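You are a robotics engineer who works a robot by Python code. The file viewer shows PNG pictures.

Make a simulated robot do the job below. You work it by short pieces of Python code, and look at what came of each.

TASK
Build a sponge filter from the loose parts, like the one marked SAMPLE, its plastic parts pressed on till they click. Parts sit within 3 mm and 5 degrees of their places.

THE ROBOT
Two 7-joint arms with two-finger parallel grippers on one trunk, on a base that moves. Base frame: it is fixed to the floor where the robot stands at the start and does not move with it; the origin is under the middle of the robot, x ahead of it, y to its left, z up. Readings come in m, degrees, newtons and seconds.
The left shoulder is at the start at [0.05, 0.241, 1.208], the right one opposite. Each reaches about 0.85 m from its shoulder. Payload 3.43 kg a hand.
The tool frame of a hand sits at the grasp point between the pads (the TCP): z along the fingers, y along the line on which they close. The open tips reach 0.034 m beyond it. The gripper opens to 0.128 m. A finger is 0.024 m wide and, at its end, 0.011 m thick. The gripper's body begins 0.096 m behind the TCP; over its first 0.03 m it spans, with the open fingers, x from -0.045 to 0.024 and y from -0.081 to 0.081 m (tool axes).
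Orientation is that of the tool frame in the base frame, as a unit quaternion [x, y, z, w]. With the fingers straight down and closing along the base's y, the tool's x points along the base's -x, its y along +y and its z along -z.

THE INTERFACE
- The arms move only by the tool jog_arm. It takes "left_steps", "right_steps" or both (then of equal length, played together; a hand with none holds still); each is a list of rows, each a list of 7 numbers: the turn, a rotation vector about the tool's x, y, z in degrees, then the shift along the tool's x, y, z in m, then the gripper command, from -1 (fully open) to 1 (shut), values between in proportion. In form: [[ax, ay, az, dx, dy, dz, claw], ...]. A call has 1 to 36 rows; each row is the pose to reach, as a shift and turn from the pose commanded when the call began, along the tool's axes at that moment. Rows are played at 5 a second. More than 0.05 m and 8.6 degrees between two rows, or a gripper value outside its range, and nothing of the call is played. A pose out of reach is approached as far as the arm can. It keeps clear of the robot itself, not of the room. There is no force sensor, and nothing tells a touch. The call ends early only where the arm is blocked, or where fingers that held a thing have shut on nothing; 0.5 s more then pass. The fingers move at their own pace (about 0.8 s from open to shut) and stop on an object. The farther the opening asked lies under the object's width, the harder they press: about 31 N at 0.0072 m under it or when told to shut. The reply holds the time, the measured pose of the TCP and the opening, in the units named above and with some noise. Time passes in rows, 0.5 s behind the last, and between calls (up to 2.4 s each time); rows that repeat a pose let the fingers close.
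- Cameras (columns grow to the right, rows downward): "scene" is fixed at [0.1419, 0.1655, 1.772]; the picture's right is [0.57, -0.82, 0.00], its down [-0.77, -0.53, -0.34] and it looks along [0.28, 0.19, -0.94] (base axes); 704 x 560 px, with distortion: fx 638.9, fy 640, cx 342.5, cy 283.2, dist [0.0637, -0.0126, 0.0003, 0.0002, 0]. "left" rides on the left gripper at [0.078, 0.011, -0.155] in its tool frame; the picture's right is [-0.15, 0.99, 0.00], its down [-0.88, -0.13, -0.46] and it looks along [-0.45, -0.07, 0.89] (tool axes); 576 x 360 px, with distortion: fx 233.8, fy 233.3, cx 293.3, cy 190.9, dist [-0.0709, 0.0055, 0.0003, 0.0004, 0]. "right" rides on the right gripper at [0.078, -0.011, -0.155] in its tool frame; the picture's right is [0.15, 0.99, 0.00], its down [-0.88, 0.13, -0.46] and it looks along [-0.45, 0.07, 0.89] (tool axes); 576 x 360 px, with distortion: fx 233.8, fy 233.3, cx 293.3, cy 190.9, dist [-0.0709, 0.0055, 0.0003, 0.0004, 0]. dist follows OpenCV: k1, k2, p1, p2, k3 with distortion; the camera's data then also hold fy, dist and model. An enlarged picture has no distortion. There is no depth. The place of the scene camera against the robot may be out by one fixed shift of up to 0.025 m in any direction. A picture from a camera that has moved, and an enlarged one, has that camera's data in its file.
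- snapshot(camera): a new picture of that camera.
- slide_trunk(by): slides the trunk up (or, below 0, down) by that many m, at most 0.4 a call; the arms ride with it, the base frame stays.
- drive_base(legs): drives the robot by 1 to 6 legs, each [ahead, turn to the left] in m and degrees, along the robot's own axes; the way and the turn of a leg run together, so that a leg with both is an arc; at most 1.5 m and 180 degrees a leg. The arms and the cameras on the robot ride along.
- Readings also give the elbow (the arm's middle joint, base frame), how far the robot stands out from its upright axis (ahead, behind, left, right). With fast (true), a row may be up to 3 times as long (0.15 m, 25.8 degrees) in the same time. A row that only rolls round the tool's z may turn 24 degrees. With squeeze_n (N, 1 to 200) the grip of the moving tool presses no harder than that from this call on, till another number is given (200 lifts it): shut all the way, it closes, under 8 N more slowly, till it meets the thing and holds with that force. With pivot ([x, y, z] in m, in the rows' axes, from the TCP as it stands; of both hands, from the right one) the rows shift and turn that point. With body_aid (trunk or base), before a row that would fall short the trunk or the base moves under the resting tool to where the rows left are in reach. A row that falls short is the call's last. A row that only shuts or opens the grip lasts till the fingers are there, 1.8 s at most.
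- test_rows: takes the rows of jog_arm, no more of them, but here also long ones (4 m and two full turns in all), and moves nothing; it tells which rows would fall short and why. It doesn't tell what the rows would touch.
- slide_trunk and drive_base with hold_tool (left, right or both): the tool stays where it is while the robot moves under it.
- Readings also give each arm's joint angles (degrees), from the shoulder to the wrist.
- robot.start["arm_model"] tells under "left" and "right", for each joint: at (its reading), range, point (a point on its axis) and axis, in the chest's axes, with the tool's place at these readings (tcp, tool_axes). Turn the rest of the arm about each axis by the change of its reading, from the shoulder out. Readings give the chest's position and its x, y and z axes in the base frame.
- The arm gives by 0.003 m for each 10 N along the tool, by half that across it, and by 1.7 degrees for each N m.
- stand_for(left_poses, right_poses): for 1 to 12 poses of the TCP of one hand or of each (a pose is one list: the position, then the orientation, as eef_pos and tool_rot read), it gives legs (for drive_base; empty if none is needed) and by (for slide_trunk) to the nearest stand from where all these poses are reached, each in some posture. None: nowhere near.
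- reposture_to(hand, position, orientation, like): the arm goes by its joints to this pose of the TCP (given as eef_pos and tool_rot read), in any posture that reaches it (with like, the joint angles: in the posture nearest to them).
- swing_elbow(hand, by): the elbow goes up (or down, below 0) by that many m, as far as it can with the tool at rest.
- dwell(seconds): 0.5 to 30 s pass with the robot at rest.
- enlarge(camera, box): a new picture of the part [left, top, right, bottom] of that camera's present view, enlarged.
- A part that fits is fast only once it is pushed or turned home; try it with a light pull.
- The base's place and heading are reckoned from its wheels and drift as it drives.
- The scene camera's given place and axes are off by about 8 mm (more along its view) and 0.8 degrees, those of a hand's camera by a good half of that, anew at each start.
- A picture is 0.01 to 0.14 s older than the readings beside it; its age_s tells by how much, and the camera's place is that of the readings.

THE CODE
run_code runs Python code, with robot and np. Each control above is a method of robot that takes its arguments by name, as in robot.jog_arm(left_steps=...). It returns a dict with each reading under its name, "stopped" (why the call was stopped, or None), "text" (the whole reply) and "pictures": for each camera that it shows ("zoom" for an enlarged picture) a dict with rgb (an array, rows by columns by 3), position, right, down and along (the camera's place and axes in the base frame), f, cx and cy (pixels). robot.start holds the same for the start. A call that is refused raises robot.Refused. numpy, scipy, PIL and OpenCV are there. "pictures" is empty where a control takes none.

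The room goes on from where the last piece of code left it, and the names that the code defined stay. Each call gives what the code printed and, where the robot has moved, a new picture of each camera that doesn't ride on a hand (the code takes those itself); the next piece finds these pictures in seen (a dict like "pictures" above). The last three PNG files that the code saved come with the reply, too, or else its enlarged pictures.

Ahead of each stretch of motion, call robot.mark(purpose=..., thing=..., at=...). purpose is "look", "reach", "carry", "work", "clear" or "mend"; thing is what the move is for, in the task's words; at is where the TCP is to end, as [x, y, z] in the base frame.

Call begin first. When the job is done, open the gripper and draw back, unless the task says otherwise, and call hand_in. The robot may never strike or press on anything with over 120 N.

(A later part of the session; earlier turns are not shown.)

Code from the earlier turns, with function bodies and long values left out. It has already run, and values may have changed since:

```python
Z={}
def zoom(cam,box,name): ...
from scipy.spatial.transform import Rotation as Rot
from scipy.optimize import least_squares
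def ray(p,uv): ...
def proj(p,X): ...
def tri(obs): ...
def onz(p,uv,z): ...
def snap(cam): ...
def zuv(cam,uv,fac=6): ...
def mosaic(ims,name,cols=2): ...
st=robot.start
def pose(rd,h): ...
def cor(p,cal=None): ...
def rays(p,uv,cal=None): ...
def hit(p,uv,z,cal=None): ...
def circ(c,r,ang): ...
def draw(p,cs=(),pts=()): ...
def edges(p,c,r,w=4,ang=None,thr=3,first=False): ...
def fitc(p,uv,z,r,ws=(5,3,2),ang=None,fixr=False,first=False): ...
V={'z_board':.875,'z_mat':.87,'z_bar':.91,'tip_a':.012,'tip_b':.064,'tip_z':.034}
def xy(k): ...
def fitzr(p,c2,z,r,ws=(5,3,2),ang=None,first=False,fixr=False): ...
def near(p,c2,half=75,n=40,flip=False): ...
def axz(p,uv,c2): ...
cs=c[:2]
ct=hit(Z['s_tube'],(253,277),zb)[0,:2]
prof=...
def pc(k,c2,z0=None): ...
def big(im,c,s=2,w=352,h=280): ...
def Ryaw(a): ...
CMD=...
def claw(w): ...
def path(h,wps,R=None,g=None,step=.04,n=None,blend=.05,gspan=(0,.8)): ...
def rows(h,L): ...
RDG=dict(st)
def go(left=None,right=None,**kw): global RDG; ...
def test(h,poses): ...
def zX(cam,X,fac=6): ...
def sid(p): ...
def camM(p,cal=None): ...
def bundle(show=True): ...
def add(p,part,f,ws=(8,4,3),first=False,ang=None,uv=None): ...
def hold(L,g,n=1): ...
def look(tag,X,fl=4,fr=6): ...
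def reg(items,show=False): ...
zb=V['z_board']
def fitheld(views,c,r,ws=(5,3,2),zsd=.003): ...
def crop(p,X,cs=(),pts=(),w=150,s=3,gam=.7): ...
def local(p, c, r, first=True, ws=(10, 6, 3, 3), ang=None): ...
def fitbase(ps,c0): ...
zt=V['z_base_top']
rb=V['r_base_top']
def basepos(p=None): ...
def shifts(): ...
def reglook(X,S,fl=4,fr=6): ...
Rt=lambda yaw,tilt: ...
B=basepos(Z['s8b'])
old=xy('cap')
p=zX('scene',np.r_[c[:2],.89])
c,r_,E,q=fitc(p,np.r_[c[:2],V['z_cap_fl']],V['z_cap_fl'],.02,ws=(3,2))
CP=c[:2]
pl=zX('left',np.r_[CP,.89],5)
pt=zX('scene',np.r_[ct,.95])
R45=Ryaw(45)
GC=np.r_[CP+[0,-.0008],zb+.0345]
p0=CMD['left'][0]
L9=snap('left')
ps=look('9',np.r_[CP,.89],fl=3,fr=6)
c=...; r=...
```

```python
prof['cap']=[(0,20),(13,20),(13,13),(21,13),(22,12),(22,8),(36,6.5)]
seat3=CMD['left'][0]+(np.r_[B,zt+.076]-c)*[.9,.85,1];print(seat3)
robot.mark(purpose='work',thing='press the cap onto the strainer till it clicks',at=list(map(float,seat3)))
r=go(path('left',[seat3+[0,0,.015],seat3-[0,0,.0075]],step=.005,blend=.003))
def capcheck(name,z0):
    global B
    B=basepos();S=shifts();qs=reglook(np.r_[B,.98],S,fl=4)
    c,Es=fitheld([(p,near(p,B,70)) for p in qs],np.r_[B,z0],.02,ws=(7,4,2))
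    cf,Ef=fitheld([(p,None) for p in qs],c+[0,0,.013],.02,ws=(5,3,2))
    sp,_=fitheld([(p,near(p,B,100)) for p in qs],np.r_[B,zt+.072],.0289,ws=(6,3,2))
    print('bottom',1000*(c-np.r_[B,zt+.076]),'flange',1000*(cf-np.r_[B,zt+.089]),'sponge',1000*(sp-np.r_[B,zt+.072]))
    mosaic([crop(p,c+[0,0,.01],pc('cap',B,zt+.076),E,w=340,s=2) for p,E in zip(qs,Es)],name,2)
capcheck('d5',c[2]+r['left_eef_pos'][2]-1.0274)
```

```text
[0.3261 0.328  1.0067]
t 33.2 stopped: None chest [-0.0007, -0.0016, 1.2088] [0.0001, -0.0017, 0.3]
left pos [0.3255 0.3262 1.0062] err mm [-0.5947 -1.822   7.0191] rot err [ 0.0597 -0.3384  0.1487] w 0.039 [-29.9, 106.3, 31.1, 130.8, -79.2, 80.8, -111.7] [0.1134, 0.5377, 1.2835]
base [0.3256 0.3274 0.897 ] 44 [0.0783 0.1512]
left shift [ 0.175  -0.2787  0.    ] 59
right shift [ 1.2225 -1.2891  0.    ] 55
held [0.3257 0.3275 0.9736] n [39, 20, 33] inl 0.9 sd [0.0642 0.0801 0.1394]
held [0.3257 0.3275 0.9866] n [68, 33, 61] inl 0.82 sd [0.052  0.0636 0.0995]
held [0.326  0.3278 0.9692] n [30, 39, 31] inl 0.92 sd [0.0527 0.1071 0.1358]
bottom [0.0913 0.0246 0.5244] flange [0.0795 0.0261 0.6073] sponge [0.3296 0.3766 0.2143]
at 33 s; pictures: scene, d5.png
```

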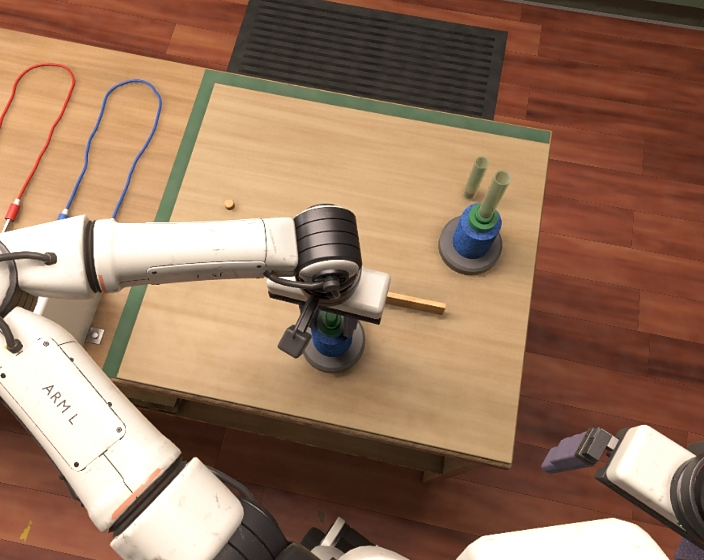

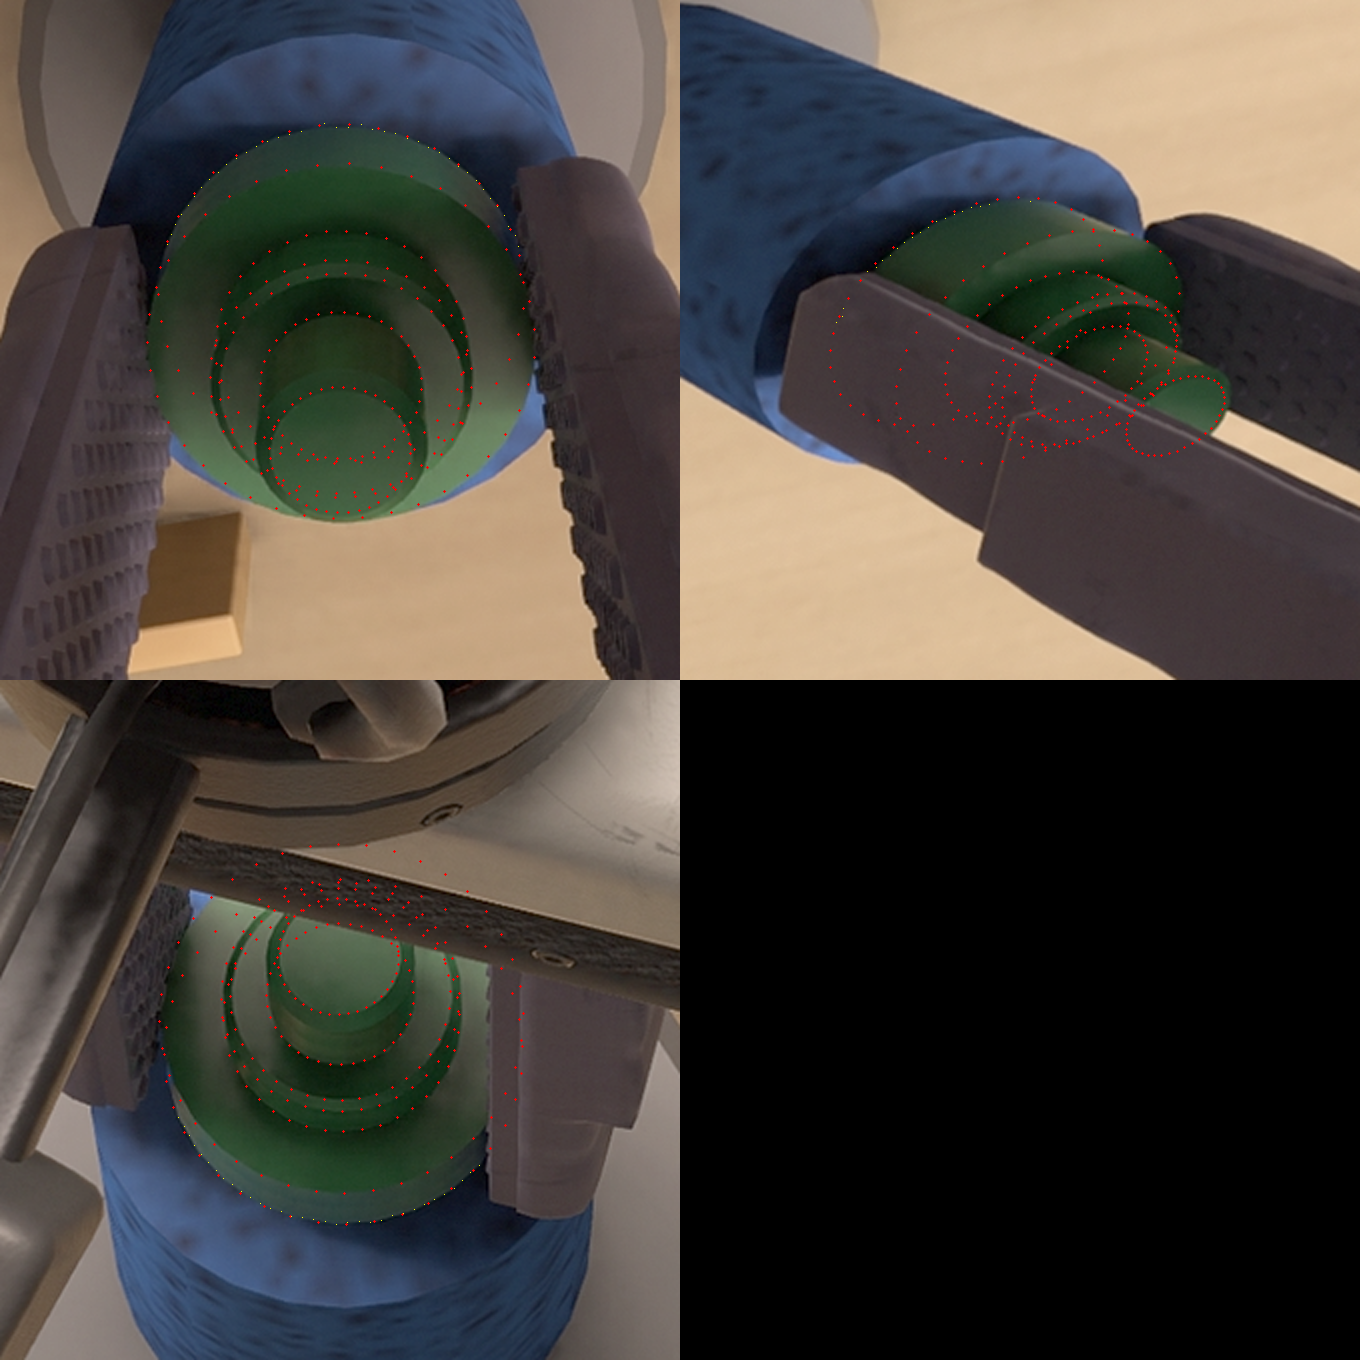

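```python
cs=fitc(Z['s_samp'],np.r_[cs,zt],zt,rb,ws=(8,4,3),first=True)[0][:2]
for nm,c2 in(('sample',cs),('mine',B)):
    p=zX('scene',np.r_[c2,.98])
    print(nm,'flange',1000*(fitzr(p,c2,zt+.089,.02,ang=near(p,c2,100),fixr=True)[0]-zt),'bottom',1000*(fitzr(p,c2,zt+.076,.02,ang=near(p,c2,70),fixr=True)[0]-zt),'sponge',1000*(fitzr(p,c2,zt+.072,.0289,ang=near(p,c2,100),fixr=True)[0]-zt))
robot.mark(purpose='work',thing='light pull on the cap to check the click',at=list(map(float,seat3+[0,0,.005])))
r=go(path('left',[seat3+[0,0,.005]],step=.006))
capcheck('d6',zt+.077)
```

```text
sample flange 89.2999138554733 bottom 76.32433702746333 sponge 71.90478210516137
mine flange 89.80603958820632 bottom 76.48420208954343 sponge 73.9490172980637
t 34.3 stopped: None chest [0.0006, -0.0001, 1.2078] [0.0001, -0.0017, 0.3]
left pos [0.3263 0.3297 1.008 ] err mm [ 0.2053  1.678  -3.6809] rot err [ 0.0199 -0.1128  0.0359] w 0.039 [-29.0, 106.2, 31.1, 130.7, -78.6, 81.7, -111.9] [0.111, 0.5368, 1.2807]
base [0.326  0.3299 0.897 ] 42 [0.329  2.4796]
left shift [1.0709 0.3956 0.    ] 33
right shift [ 1.7327 -0.163   0.    ] 56
held [0.3261 0.3296 0.9746] n [25, 22, 34] inl 0.8 sd [0.0747 0.0901 0.1566]
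held [0.3261 0.3295 0.988 ] n [21, 33, 51] inl 0.72 sd [0.0673 0.0827 0.1277]
held [0.3265 0.3301 0.9701] n [16, 37, 31] inl 0.78 sd [0.0693 0.0978 0.1396]
bottom [ 0.1773 -0.2802  1.5557] flange [ 0.1182 -0.3804  1.9785] sponge [0.5044 0.1922 1.1138]
at 34 s; pictures: scene, d6.png
```

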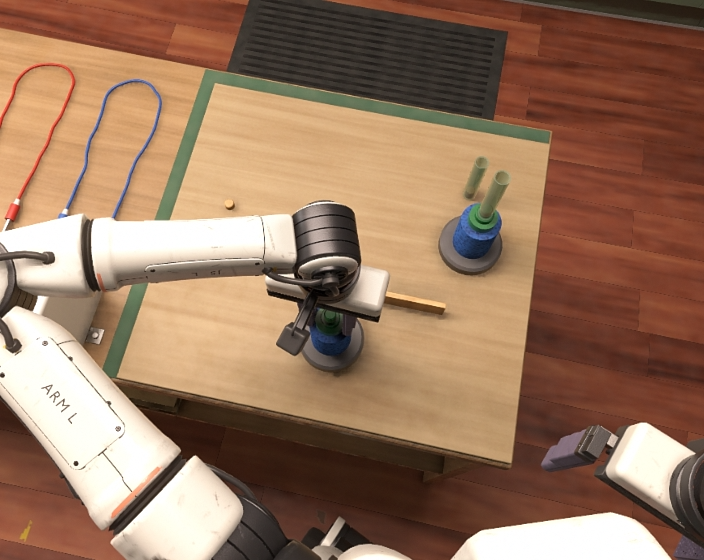

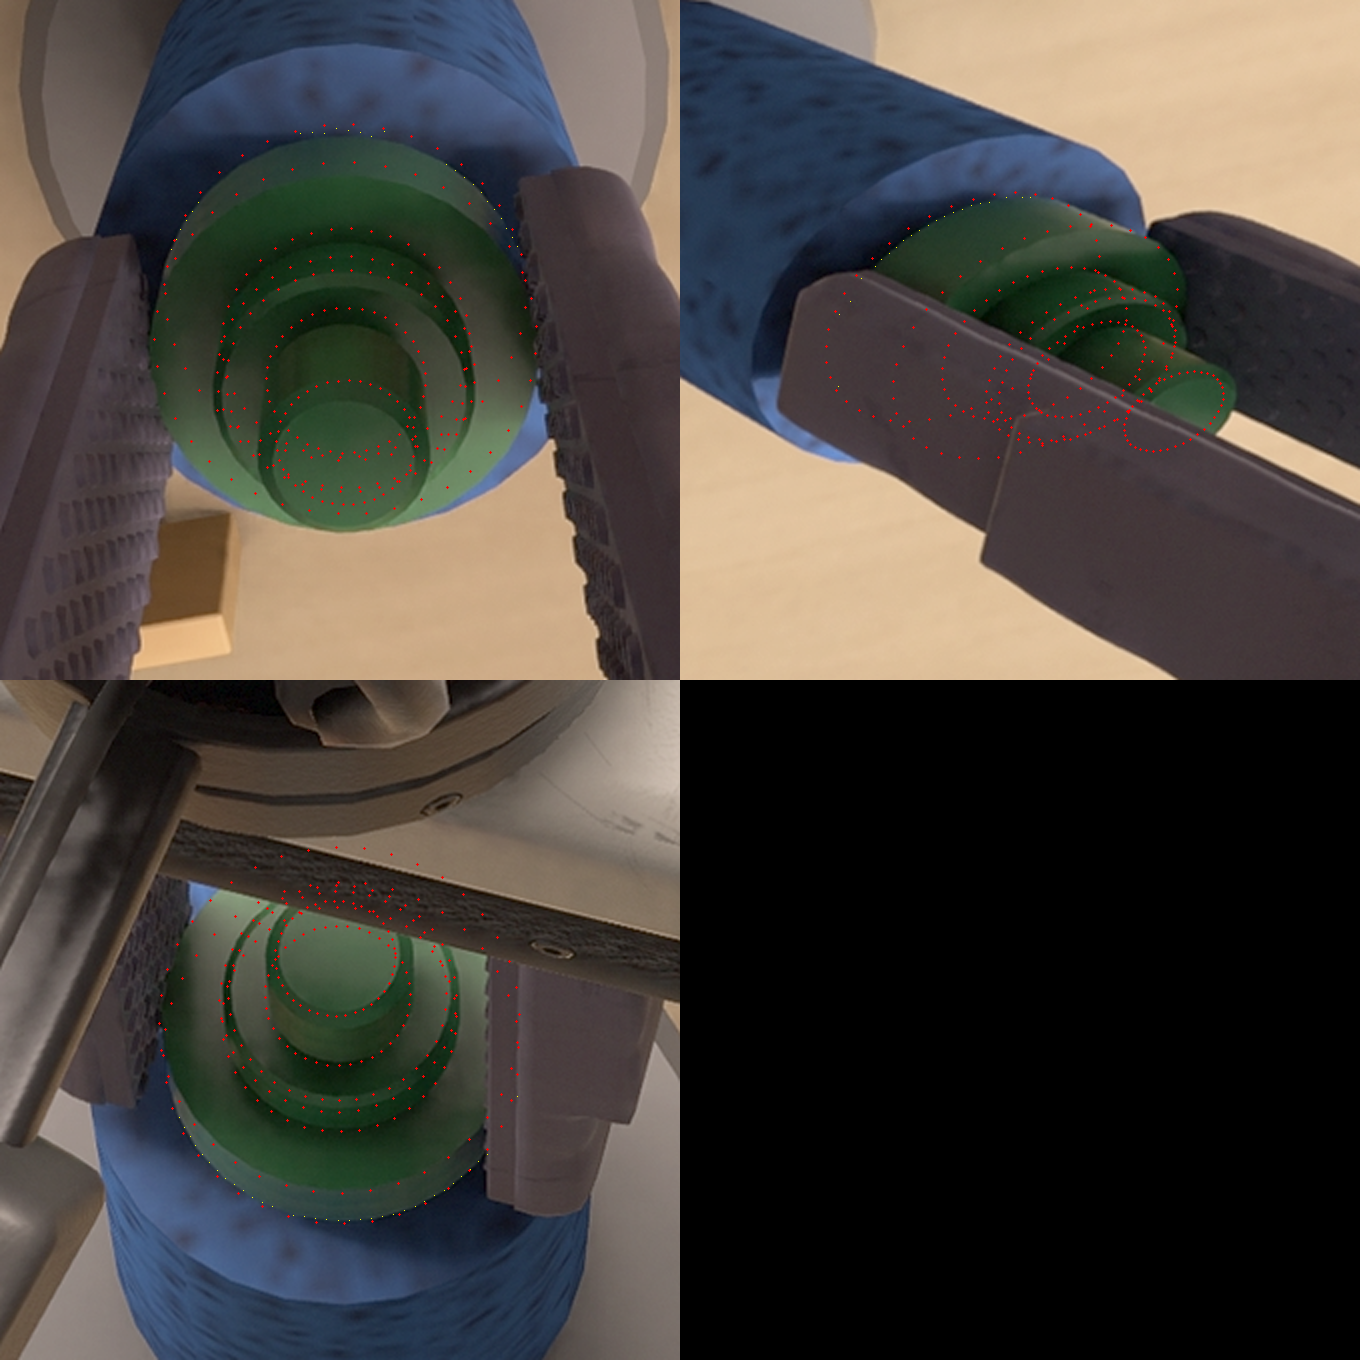

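```python
ct=np.array([.6492,.286])
def clearance(L,held=None):
    zs=np.arange(.877,1.0955,.004);rad=np.where(zs<.898,.049,np.where(zs<.97,.029,np.where(zs<.987,.02,np.where(zs<.996,.013,.0105))))
    P=np.c_[np.tile(cs,(len(zs),1)),zs];best={}
    for p,R,g in L:
        w=max(.021,(1-g)*.064);Q=(P-p)@R
        for nm,lo,hi in[('fing',(-.016,-w/2-.022,-.096),(.016,w/2+.022,.034)),('body',(-.045,-.085,-.17),(.028,.085,-.094)),('cam',(.05,-.012,-.2),(.103,.034,-.14)),('wrist',(-.055,-.055,-.3),(.055,.055,-.15))]:
            d=(np.linalg.norm(np.maximum(0,np.maximum(np.array(lo)-Q,Q-np.array(hi))),axis=1)-rad).min();best[nm]=min(best.get(nm,9),round(float(d),3))
    return best
import copy
keep=copy.deepcopy(CMD)
for yaw,tilt in[(0,0),(0,5),(0,8),(5,8)]:
    RT=Rt(yaw,tilt);GT=np.r_[ct,zb+.094]
    CMD['left']=[seat3.copy(),keep['left'][1],claw(.056)]
    A=path('left',[np.r_[seat3[:2],1.075],[.60,.345,1.06],np.r_[ct,1.05],GT],R=RT,g=claw(.05),step=.04,blend=[.03,.04,.025])
    CMD['left']=[GT,RT,1.]
    C=path('left',[GT+[0,0,.075],[.60,.345,1.085],np.r_[B,GT[2]+.165],np.r_[B,GT[2]+.14]],R=Rt(15,tilt),step=.04,blend=[.03,.04,.02])
    CMD=copy.deepcopy(keep)
    print(yaw,tilt,len(A),len(C),clearance(A),clearance(C))
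    LL=A+C[1::2]
    test('left',[(p,R) for p,R,g in LL[:36]])
```

```text
0 0 16 15 {'fing': 0.025, 'body': 0.039, 'cam': 0.028, 'wrist': 0.026} {'fing': 0.029, 'body': 0.039, 'cam': 0.031, 'wrist': 0.03}
left hand would fall short: row 11, 12, 13, 14, 15, 16, 17, 18, 19 (row 11: joint 1, 2 at its end (1 is at the shoulder); short by 0.027 m and 1.0 degrees; another posture of the arm reaches the last pose; with body_aid the robot looks for a place from which the rows are in reach)
0 5 16 15 {'fing': 0.027, 'body': 0.028, 'cam': 0.026, 'wrist': 0.014} {'fing': 0.031, 'body': 0.029, 'cam': 0.028, 'wrist': 0.019}
left hand would fall short: row 11, 12, 13, 14, 15, 16, 17, 18 (row 11: joint 1, 2 at its end (1 is at the shoulder); short by 0.012 m and 0.0 degrees; another posture of the arm reaches the last pose; with body_aid the robot looks for a place from which the rows are in reach)
0 8 16 15 {'fing': 0.028, 'body': 0.022, 'cam': 0.025, 'wrist': 0.009} {'fing': 0.032, 'body': 0.022, 'cam': 0.026, 'wrist': 0.014}
left hand would fall short: row 12, 13, 14, 15, 16, 17, 18 (row 12: joint 1, 2 at its end (1 is at the shoulder); short by 0.041 m and 2.0 degrees; another posture of the arm reaches the last pose; with body_aid the robot looks for a place from which the rows are in reach)
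5 8 16 15 {'fing': 0.031, 'body': 0.025, 'cam': 0.018, 'wrist': 0.01} {'fing': 0.034, 'body': 0.026, 'cam': 0.02, 'wrist': 0.015}
left hand would fall short: row 11, 12, 13, 14, 15, 16, 17, 18 (row 11: joint 1, 2 at its end (1 is at the shoulder); short by 0.004 m and 0.0 degrees; another posture of the arm reaches the last pose; with body_aid the robot looks for a place from which the rows are in reach)
at 34 s; pictures: scene
```

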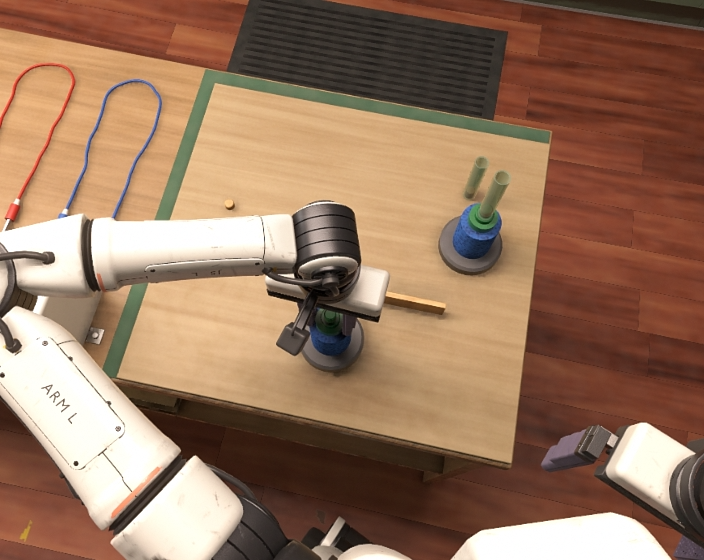

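```python
AM=st['arm_model']['left'];LIM=np.array(AM['range']);CH=np.array([0,0,1.208])
def fk(q,full=False):
    R=np.eye(3);t=np.zeros(3);P=[]
    for i in range(7):
        a=np.array(AM['axis'][i]);p=np.array(AM['point'][i]);P.append(R@p+t+CH)
        Ri=Rot.from_rotvec(a/np.linalg.norm(a)*np.radians(q[i]-AM['at'][i])).as_matrix()
        t=t+R@(p-Ri@p);R=R@Ri
    o=(R@np.array(AM['tcp'])+t+CH,R@np.array(AM['tool_axes']).T)
    return o+(np.array(P),) if full else o
def ik(p,R,q0,wq=1e-4):
    f=lambda q:np.r_[fk(q)[0]-p,.2*Rot.from_matrix(fk(q)[1]@R.T).as_rotvec(),wq*np.radians(q-q0)]
    s=least_squares(f,np.clip(q0,LIM[:,0]+2.1,LIM[:,1]-2.1),bounds=(LIM[:,0]+2,LIM[:,1]-2));return s.x,np.linalg.norm(s.fun[:6])
q=np.array(RDG['left_joint angles']);print(fk(q)[0],RDG['left_eef_pos'])
qa,e=ik(np.r_[B,1.15],Ryaw(20),q);print(qa,e)
for tilt in(0,4):
  for s0 in([110,20,-80,40,-60,90,-170],[60,20,-60,40,-90,90,-170],[90,20,0,40,-90,90,-100],[30,30,-20,40,-90,90,-150]):
    qb,e=ik(np.r_[ct,.97],Rt(0,tilt),np.array(s0,float));print(tilt,qb.round(),round(e,4),fk(qb,True)[2][3])
for via in([.33,.42,1.09],[.36,.47,1.09],[.30,.40,1.12],[.42,.45,1.12],[.45,.36,1.15],[.326,.33,1.16],[.45,.52,1.08]):
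    RT=Rt(0,3);print(via)
    test('left',[(np.r_[seat3[:2],1.075],Ryaw(20)),(via,Ryaw(20)),([.60,.345,1.06],Rt(5,3)),(np.r_[ct,1.04],RT),(np.r_[ct,.971],RT)])
```

```text
[0.3254 0.3284 1.0085] [0.3263, 0.3297, 1.008]
[ -16.1741  112.778    42.0237  119.9045  -58.6365   98.57   -116.2019] 3.513687950567761e-08
0 [  93.   18. -101.   29.  -79.   87. -170.] 0.0 [0.3506 0.3191 1.2177]
0 [  87.   18.  -77.   29. -102.   93. -170.] 0.0 [0.3505 0.3188 1.1947]
0 [  87.   18.  -77.   29. -102.   93. -170.] 0.0 [0.3505 0.3188 1.1947]
0 [  87.   18.  -77.   29. -102.   93. -170.] 0.0 [0.3505 0.3188 1.1947]
4 [  94.   24. -102.   42.  -81.   82. -163.] 0.0 [0.3399 0.3518 1.2235]
4 [  83.   24.  -69.   42. -109.   93. -164.] 0.0 [0.34   0.3484 1.1773]
4 [  77.   21.  -51.   42. -125.   98. -167.] 0.0 [0.3408 0.3365 1.1544]
4 [  77.   20.  -50.   42. -127.   99. -168.] 0.0 [0.3409 0.3348 1.1521]
[0.33, 0.42, 1.09]
left hand would fall short: row 4, 5 (row 4: joint 1, 2 at its end (1 is at the shoulder); short by 0.067 m and 5.0 degrees; another posture of the arm reaches the last pose; with body_aid the robot looks for a place from which the rows are in reach)
[0.36, 0.47, 1.09]
left hand would fall short: row 4, 5 (row 4: joint 1, 2 at its end (1 is at the shoulder); short by 0.068 m and 5.0 degrees; another posture of the arm reaches the last pose; with body_aid the robot looks for a place from which the rows are in reach)
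[0.3, 0.4, 1.12]
left hand would fall short: row 4, 5 (row 4: joint 1, 2 at its end (1 is at the shoulder); short by 0.068 m and 5.0 degrees; another posture of the arm reaches the last pose; with body_aid the robot looks for a place from which the rows are in reach)
[0.42, 0.45, 1.12]
left hand would fall short: row 4, 5 (row 4: joint 1, 2 at its end (1 is at the shoulder); short by 0.068 m and 5.0 degrees; another posture of the arm reaches the last pose; with body_aid the robot looks for a place from which the rows are in reach)
[0.45, 0.36, 1.15]
left hand would fall short: row 4, 5 (row 4: joint 1, 2 at its end (1 is at the shoulder); short by 0.066 m and 5.0 degrees; another posture of the arm reaches the last pose; with body_aid the robot looks for a place from which the rows are in reach)
[0.326, 0.33, 1.16]
left hand would fall short: row 4, 5 (row 4: joint 1, 2 at its end (1 is at the shoulder); short by 0.067 m and 5.0 degrees; another posture of the arm reaches the last pose; with body_aid the robot looks for a place from which the rows are in reach)
[0.45, 0.52, 1.08]
left hand would fall short: row 4, 5 (row 4: joint 1, 2 at its end (1 is at the shoulder); short by 0.067 m and 5.0 degrees; another posture of the arm reaches the last pose; with body_aid the robot looks for a place from which the rows are in reach)
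at 34 s; pictures: scene
```

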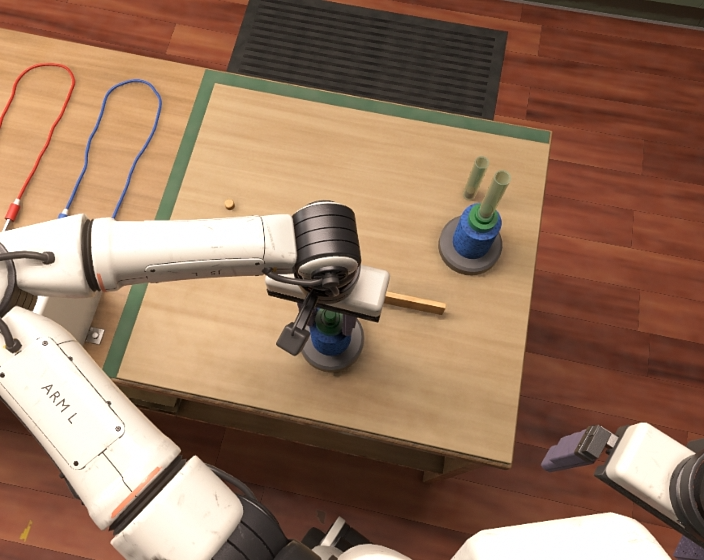

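```python
for za,pb,yaw in[(1.10,[.58,.36,1.17],10),(1.12,[.58,.36,1.19],10),(1.12,[.52,.38,1.15],15),(1.16,[.55,.36,1.19],15),(1.10,[.45,.38,1.12],15)]:
    pa=np.r_[B,za];qa,e=ik(pa,Ryaw(20),q)
    for s0 in([120,40,-110,60,-60,90,-160],[95,40,-90,60,-80,90,-160]):
        qb,e=ik(np.array(pb),Rt(yaw,3),np.array(s0,float))
        T=[fk(qa+(qb-qa)*u) for u in np.linspace(0,1,21)]
        print(za,pb,qb.round(),round(e,4),'minz',min(t[0][2] for t in T).round(3),'tilt',max(np.degrees(np.arccos(-t[1][2,2].clip(-1,1))) for t in T).round(),[T[i][0].round(2) for i in(5,10,15)],clearance([(t[0],t[1],0) for t in T]))
qq=lambda R:list(map(float,Rot.from_matrix(R).as_quat()))
print(robot.stand_for(left_poses=[[.6492,.286,.971]+qq(Rt(5,3)),[.6492,.286,1.05]+qq(Rt(5,3)),[.326,.33,1.11]+qq(Rt(15,3))])['text'])
```

```text
1.1 [0.58, 0.36, 1.17] [ 122.   35. -117.   52.  -67.   98. -157.] 0.0 minz 1.021 tilt 36.0 [array([0.36, 0.4 , 1.08]), array([0.43, 0.36, 1.03]), array([0.51, 0.31, 1.04])] {'fing': 0.006, 'body': 0.06, 'cam': 0.151, 'wrist': 0.122}
1.1 [0.58, 0.36, 1.17] [ 112.   37.  -92.   52.  -84.  107. -155.] 0.0 minz 1.037 tilt 29.0 [array([0.37, 0.42, 1.09]), array([0.44, 0.41, 1.04]), array([0.52, 0.36, 1.05])] {'fing': 0.039, 'body': 0.1, 'cam': 0.182, 'wrist': 0.163}
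1.12 [0.58, 0.36, 1.19] [ 123.   33. -115.   48.  -67.  101. -159.] 0.0 minz 1.034 tilt 38.0 [array([0.36, 0.41, 1.09]), array([0.43, 0.37, 1.04]), array([0.52, 0.32, 1.05])] {'fing': 0.009, 'body': 0.076, 'cam': 0.163, 'wrist': 0.138}
1.12 [0.58, 0.36, 1.19] [ 114.   35.  -92.   48.  -84.  109. -157.] 0.0 minz 1.05 tilt 31.0 [array([0.37, 0.43, 1.11]), array([0.44, 0.42, 1.06]), array([0.52, 0.36, 1.07])] {'fing': 0.039, 'body': 0.114, 'cam': 0.194, 'wrist': 0.176}
1.12 [0.52, 0.38, 1.15] [ 128.   49. -118.   75.  -70.   96. -144.] 0.0 minz 1.058 tilt 29.0 [array([0.35, 0.39, 1.1 ]), array([0.4 , 0.37, 1.06]), array([0.47, 0.33, 1.07])] {'fing': 0.055, 'body': 0.098, 'cam': 0.201, 'wrist': 0.159}
1.12 [0.52, 0.38, 1.15] [ 114.   52.  -95.   75.  -81.  105. -142.] 0.0 minz 1.069 tilt 24.0 [array([0.35, 0.41, 1.11]), array([0.4 , 0.41, 1.08]), array([0.47, 0.37, 1.08])] {'fing': 0.075, 'body': 0.126, 'cam': 0.222, 'wrist': 0.19}
1.16 [0.55, 0.36, 1.19] [ 128.   39. -117.   61.  -66.  100. -148.] 0.0 minz 1.072 tilt 37.0 [array([0.35, 0.41, 1.13]), array([0.42, 0.38, 1.08]), array([0.49, 0.32, 1.08])] {'fing': 0.023, 'body': 0.103, 'cam': 0.192, 'wrist': 0.163}
1.16 [0.55, 0.36, 1.19] [ 114.   42.  -91.   61.  -83.  110. -145.] 0.0 minz 1.085 tilt 29.0 [array([0.35, 0.43, 1.15]), array([0.41, 0.43, 1.09]), array([0.49, 0.37, 1.09])] {'fing': 0.053, 'body': 0.14, 'cam': 0.221, 'wrist': 0.203}
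1.1 [0.45, 0.38, 1.12] [ 131.   63. -116.   96.  -74.   97. -135.] 0.0 minz 1.063 tilt 20.0 [array([0.34, 0.38, 1.09]), array([0.37, 0.37, 1.07]), array([0.41, 0.34, 1.07])] {'fing': 0.11, 'body': 0.124, 'cam': 0.243, 'wrist': 0.18}
1.1 [0.45, 0.38, 1.12] [ 108.   65.  -87.   96.  -82.  107. -133.] 0.0 minz 1.074 tilt 15.0 [array([0.34, 0.39, 1.1 ]), array([0.36, 0.4 , 1.08]), array([0.41, 0.38, 1.08])] {'fing': 0.119, 'body': 0.14, 'cam': 0.253, 'wrist': 0.199}
legs: [[0.0, -30.0]]
by: 0.0
at 34 s; pictures: scene
```

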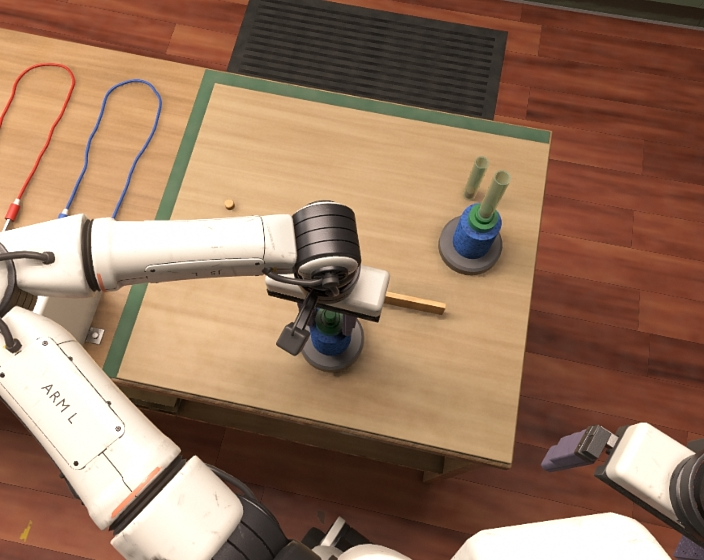

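```python
pb=np.array([.47,.38,1.11]);Rb=Rt(12,3)
qa,e=ik(np.r_[seat3[:2],1.10],Ryaw(20),q);qb,e=ik(pb,Rb,np.array([108,62,-88,92,-82,105,-136.]))
T=[fk(qa+(qb-qa)*u) for u in np.linspace(0,1,21)];print(qb.round(),e,min(t[0][2] for t in T),clearance([(t[0],t[1],0) for t in T]))
robot.mark(purpose='clear',thing='let go of the cap',at=[*map(float,seat3[:2]),1.10])
L=path('left',[seat3+[0,0,.0003]],n=2);L+=hold(L,claw(.058))
keep=copy.deepcopy(CMD);CMD['left']=list(L[-1]);L+=path('left',[np.r_[seat3[:2],1.10]],step=.035);CMD=keep
r=go(L)
robot.mark(purpose='reach',thing='clear lift tube of the sponge filter',at=[*map(float,ct),float(zb+.094)])
r=robot.reposture_to(hand='left',position=list(map(float,pb)),orientation=qq(Rb),like=list(map(float,qb)));RDG=r;print(r['text'])
t,R=pose(r,'left');print(1000*(t-pb),Rot.from_matrix(R@Rb.T).as_rotvec(degrees=True))
CMD['left']=[pb.copy(),Rb,claw(.058)]
L10=snap('left');mosaic([L10,snap('right')],'e1')
```

```text
[ 108.   63.  -88.   92.  -83.  104. -138.] 3.037466325860344e-09 1.063635911196546 {'fing': 0.106, 'body': 0.124, 'cam': 0.236, 'wrist': 0.184}
t 36.5 stopped: None chest [0.0004, -0.0003, 1.208] [0.0001, -0.0017, 0.3]
left pos [0.3251 0.3279 1.0992] err mm [-0.9947 -0.122  -0.8   ] rot err [ 0.0199 -0.1128  0.0359] w 0.0577 [-20.0, 108.8, 38.9, 125.7, -65.4, 93.3, -114.0] [0.1007, 0.5307, 1.3069]
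time_s: 41.1
left_eef_pos: [0.4715, 0.381, 1.1099]
left_tool_rot: [-0.105, 0.994, 0.003, 0.024]
left_width: 0.0577
left_joint angles: [104.6, 62.5, -84.6, 92.0, -84.4, 106.0, -137.6]
left_elbow: [0.2051, 0.5087, 1.2497]
right_eef_pos: [0.3018, -0.0322, 1.1553]
right_tool_rot: [0.0, 1.0, 0.0, 0.001]
right_width: 0.128
right_joint angles: [113.4, 19.5, -77.2, 111.9, -61.4, 99.7, -82.6]
right_elbow: [0.3215, -0.3267, 1.331]
trunk travel left (down, up): [-0.379, 0.022]
robot x, y, heading: [0.0001, -0.0017, 0.3]
stands out: [0.513, 0.28, 0.569, 0.384]
chest position: [0.0007, -0.0003, 1.2076]
chest axes: [[1.0, 0.0, -0.0002], [0.0, 1.0, 0.0001], [0.0002, -0.0001, 1.0]]
[ 1.5  1.  -0.1] [0.0042 0.2342 0.0614]
at 41 s; pictures: scene, e1.png
```

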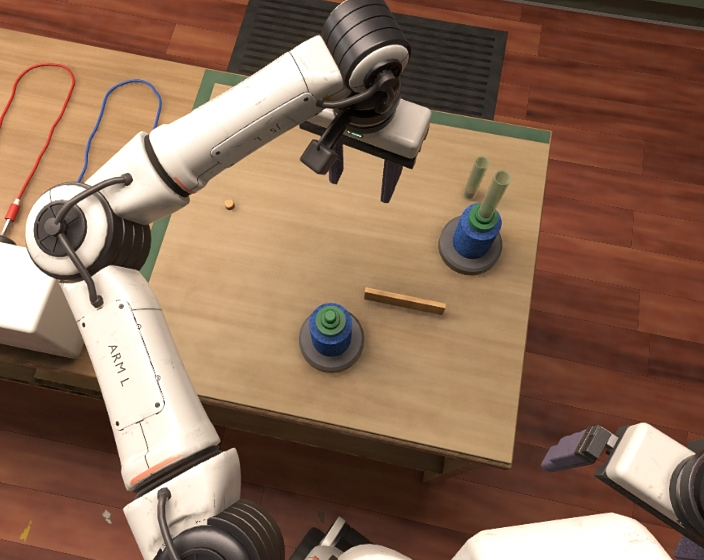

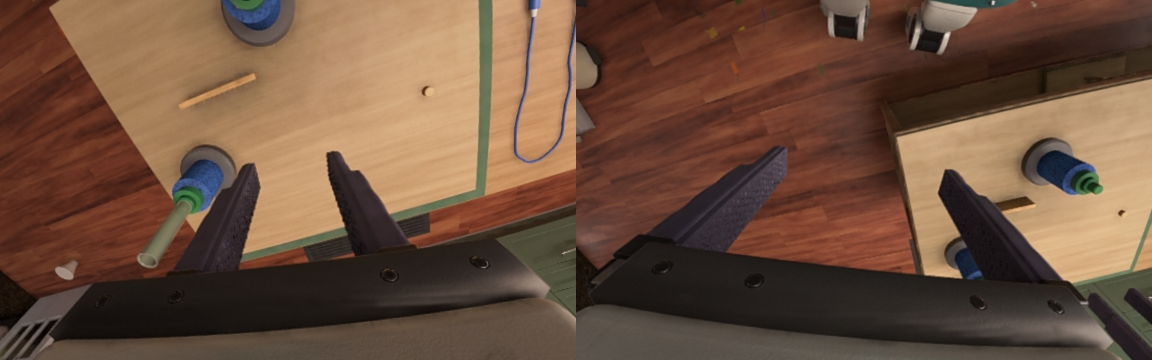

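```python
B=basepos()
p=zX('scene',np.r_[B,.98]);pr=local(zX('right',np.r_[B,.955],4.5),np.r_[B,zt],rb)
for P in(p,pr):
    print('flange',1000*(fitzr(P,B,zt+.089,.02,fixr=True)[0]-zt),'pin',1000*(fitzr(P,B,zt+.112,.0065,fixr=True,first=True,ws=(3,2))[0]-zt),'bottom',1000*(fitzr(P,B,zt+.076,.02,ang=near(P,B,70),fixr=True)[0]-zt))
print('tube',fitc(zX('scene',np.r_[ct,.95]),np.r_[ct,zb+.1],zb+.1,.0105,ws=(4,3,2))[:2])
CMD['left'][0]=pb+[.0007,.0007,.0003]
keep=copy.deepcopy(CMD)
for yaw,tilt in[(3,2),(3,4),(6,3),(0,4)]:
    RT=Rt(yaw,tilt);GT=np.r_[ct,zb+.096]
    A=path('left',[[.60,.34,1.075],np.r_[ct,1.05],GT],R=RT,g=claw(.05),step=.04,blend=[.04,.025])
    CMD['left']=[GT,RT,1.]
    C=path('left',[GT+[0,0,.07],[.60,.345,1.085],np.r_[B,GT[2]+.162],np.r_[B,GT[2]+.14],np.r_[B,GT[2]+.11]],R=Rt(15,tilt),step=.04,blend=[.03,.04,.02,.001])
    CMD=copy.deepcopy(keep)
    print(yaw,tilt,len(A),len(C),clearance(A),clearance(C))
    test('left',[(p_,R) for p_,R,g in A+C])
mosaic([p,pr],'e2')
```

```text
base [0.3252 0.3291 0.897 ] 58 [-0.731  -0.8254]
right shift [1.957  2.0968 0.    ] 42
flange 88.91241723539456 pin 111.81715023884841 bottom 76.11875087602027
flange 89.49020446549338 pin 112.54610896801498 bottom 76.51738624269677
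tube (array([0.6492, 0.286 , 0.9771]), np.float64(0.010492174119016102))
3 2 10 16 {'fing': 0.028, 'body': 0.037, 'cam': 0.025, 'wrist': 0.024} {'fing': 0.032, 'body': 0.038, 'cam': 0.027, 'wrist': 0.028}
every row is in reach
3 4 10 16 {'fing': 0.029, 'body': 0.033, 'cam': 0.023, 'wrist': 0.019} {'fing': 0.033, 'body': 0.033, 'cam': 0.026, 'wrist': 0.024}
every row is in reach
6 3 10 16 {'fing': 0.031, 'body': 0.037, 'cam': 0.02, 'wrist': 0.023} {'fing': 0.033, 'body': 0.038, 'cam': 0.023, 'wrist': 0.027}
every row is in reach
0 4 10 16 {'fing': 0.027, 'body': 0.031, 'cam': 0.027, 'wrist': 0.018} {'fing': 0.031, 'body': 0.031, 'cam': 0.029, 'wrist': 0.023}
every row is in reach
at 41 s; pictures: scene, e2.png
```

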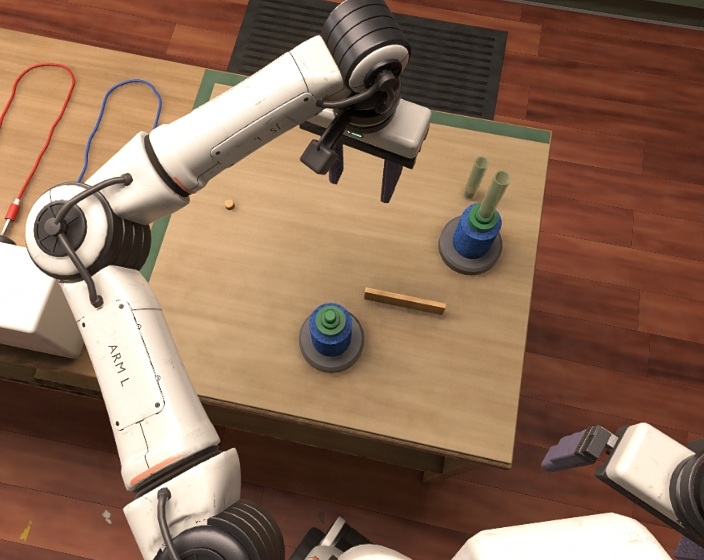

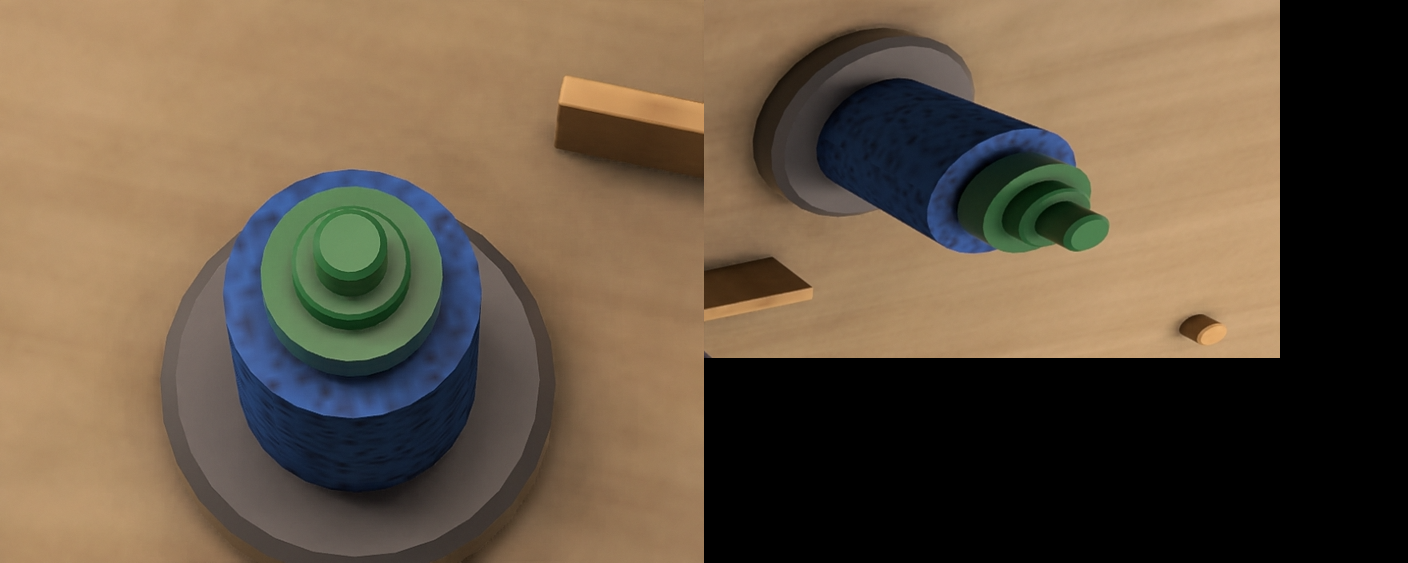

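```python
RT=Rt(3,3);GT=np.r_[ct,zb+.096]
robot.mark(purpose='reach',thing='clear lift tube of the sponge filter',at=list(map(float,GT)))
r=go(path('left',[[.60,.34,1.075],np.r_[ct,1.05],np.r_[ct,1.018]],R=RT,g=claw(.05),step=.035,blend=[.04,.025]))
L11=snap('left');prof['tube']=[(0,10.5),(100,10.5),(100,8.5)]
pl=zX('left',np.r_[ct,.94],4);psn=zX('scene',np.r_[ct,.95]);pls=zX('left',np.r_[cs,.9],3)
print('top',fitc(pl,np.r_[ct,zb+.1],zb+.1,.0105,ws=(8,4,2))[:2],'scene',fitc(psn,np.r_[ct,zb+.1],zb+.1,.0105,ws=(4,3,2))[:2])
mosaic([L11,draw(pl,pc('tube',ct)),draw(psn,pc('tube',ct)),draw(pls,[(np.r_[cs,zt],rb)])],'e3')
```

```text
t 43.6 stopped: None chest [0.0005, -0.0003, 1.2076] [0.0001, -0.0017, 0.3]
left pos [0.6483 0.2855 1.0164] err mm [-0.9 -0.5 -1.6] rot err [-0.0815 -0.0984  0.2087] w 0.0517 [93.5, 23.2, -87.4, 38.4, -91.9, 92.1, -161.6] [0.3409, 0.3435, 1.2286]
top (array([0.6496, 0.2858, 0.9771]), np.float64(0.009782989309679626)) scene (array([0.6493, 0.286 , 0.9771]), np.float64(0.01049203141588598))
at 44 s; pictures: scene, e3.png
```

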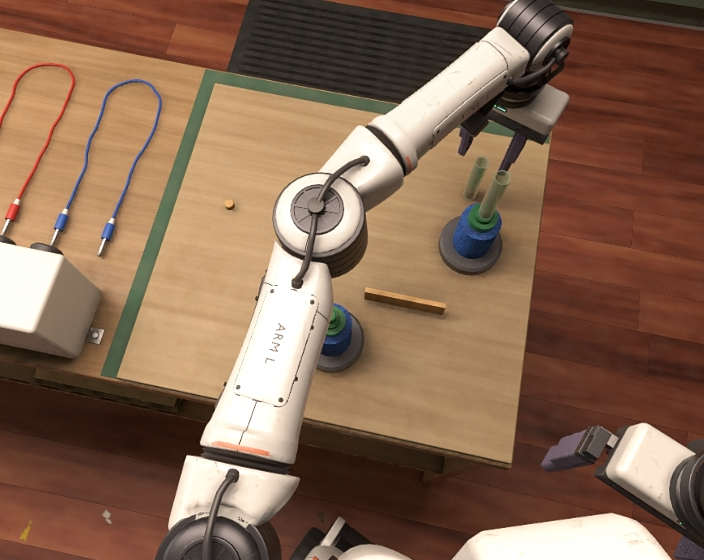

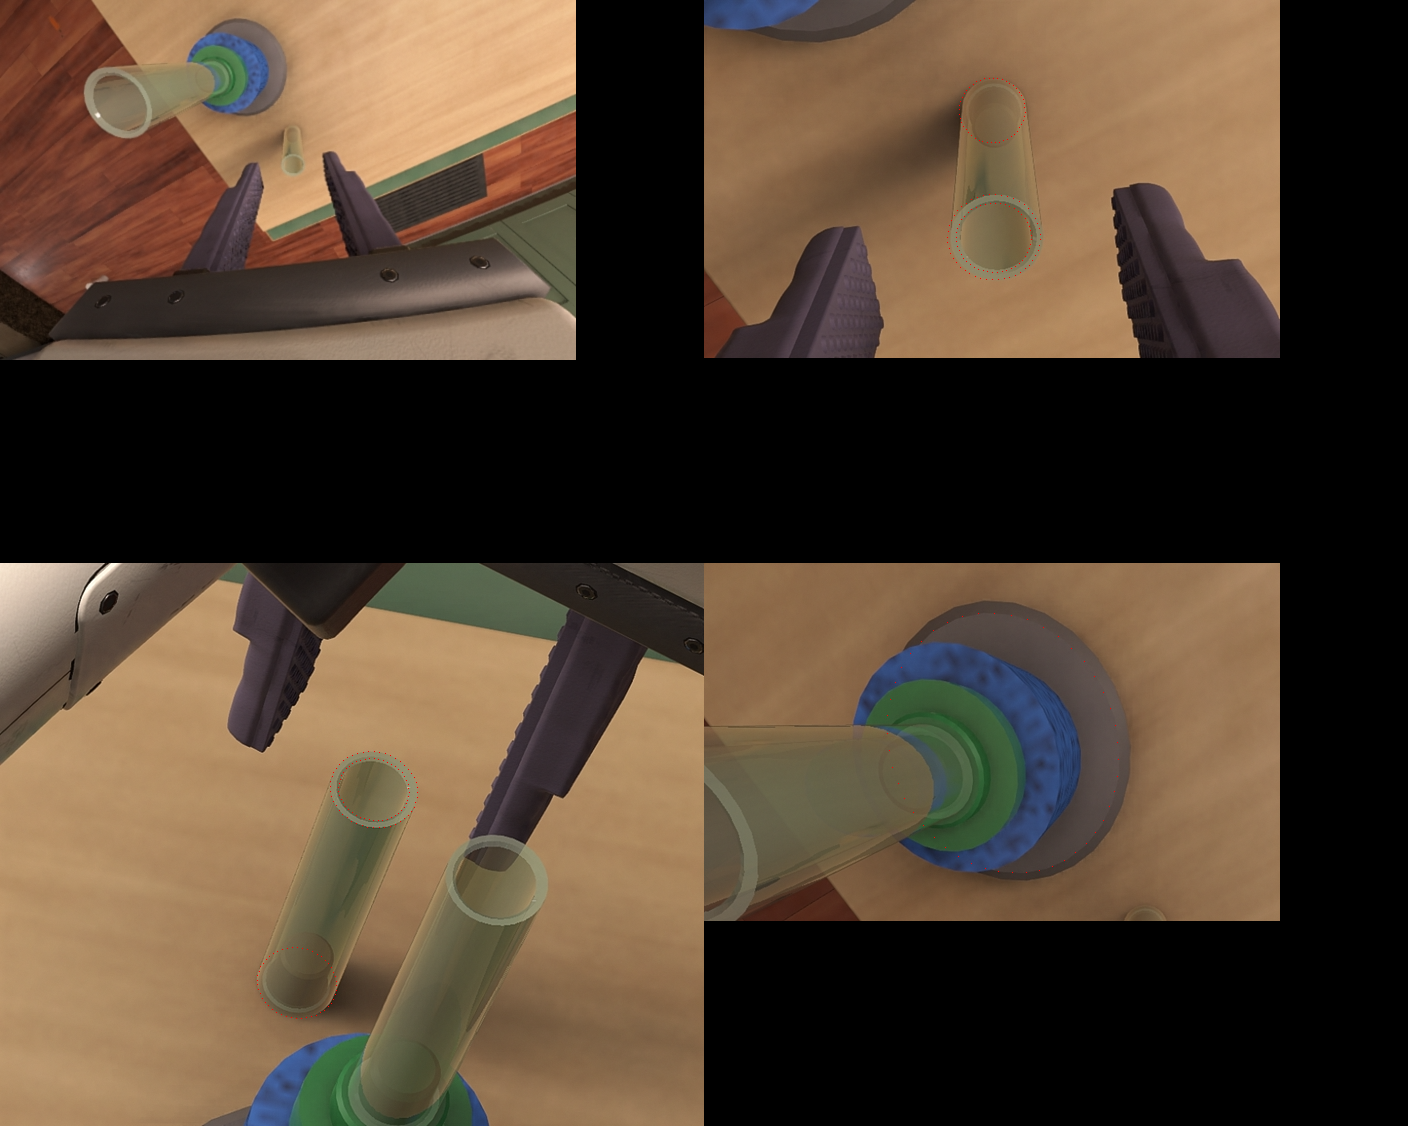

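```python
GT=np.r_[ct+[.0003,.0002],zb+.096]
L=path('left',[GT],g=claw(.04),step=.018);L+=hold(L,1.)
r=go(L)
L12=snap('left');pl=zX('left',np.r_[ct,.94],3.5);psn=zX('scene',np.r_[ct,.95])
mosaic([L12,draw(pl,pc('tube',ct)),draw(psn,pc('tube',ct)+pc('tube',cs,zt+.098))],'e4')
```

```text
t 45.5 stopped: None chest [0.0005, -0.0002, 1.2076] [0.0001, -0.0017, 0.3]
left pos [0.6466 0.2872 0.9723] err mm [-2.9     1.     -0.8355] rot err [-0.0785 -0.0984  0.0941] w 0.0193 [89.3, 24.1, -88.0, 40.2, -92.7, 87.6, -160.8] [0.342, 0.3497, 1.2042]
at 46 s; pictures: scene, e4.png
```

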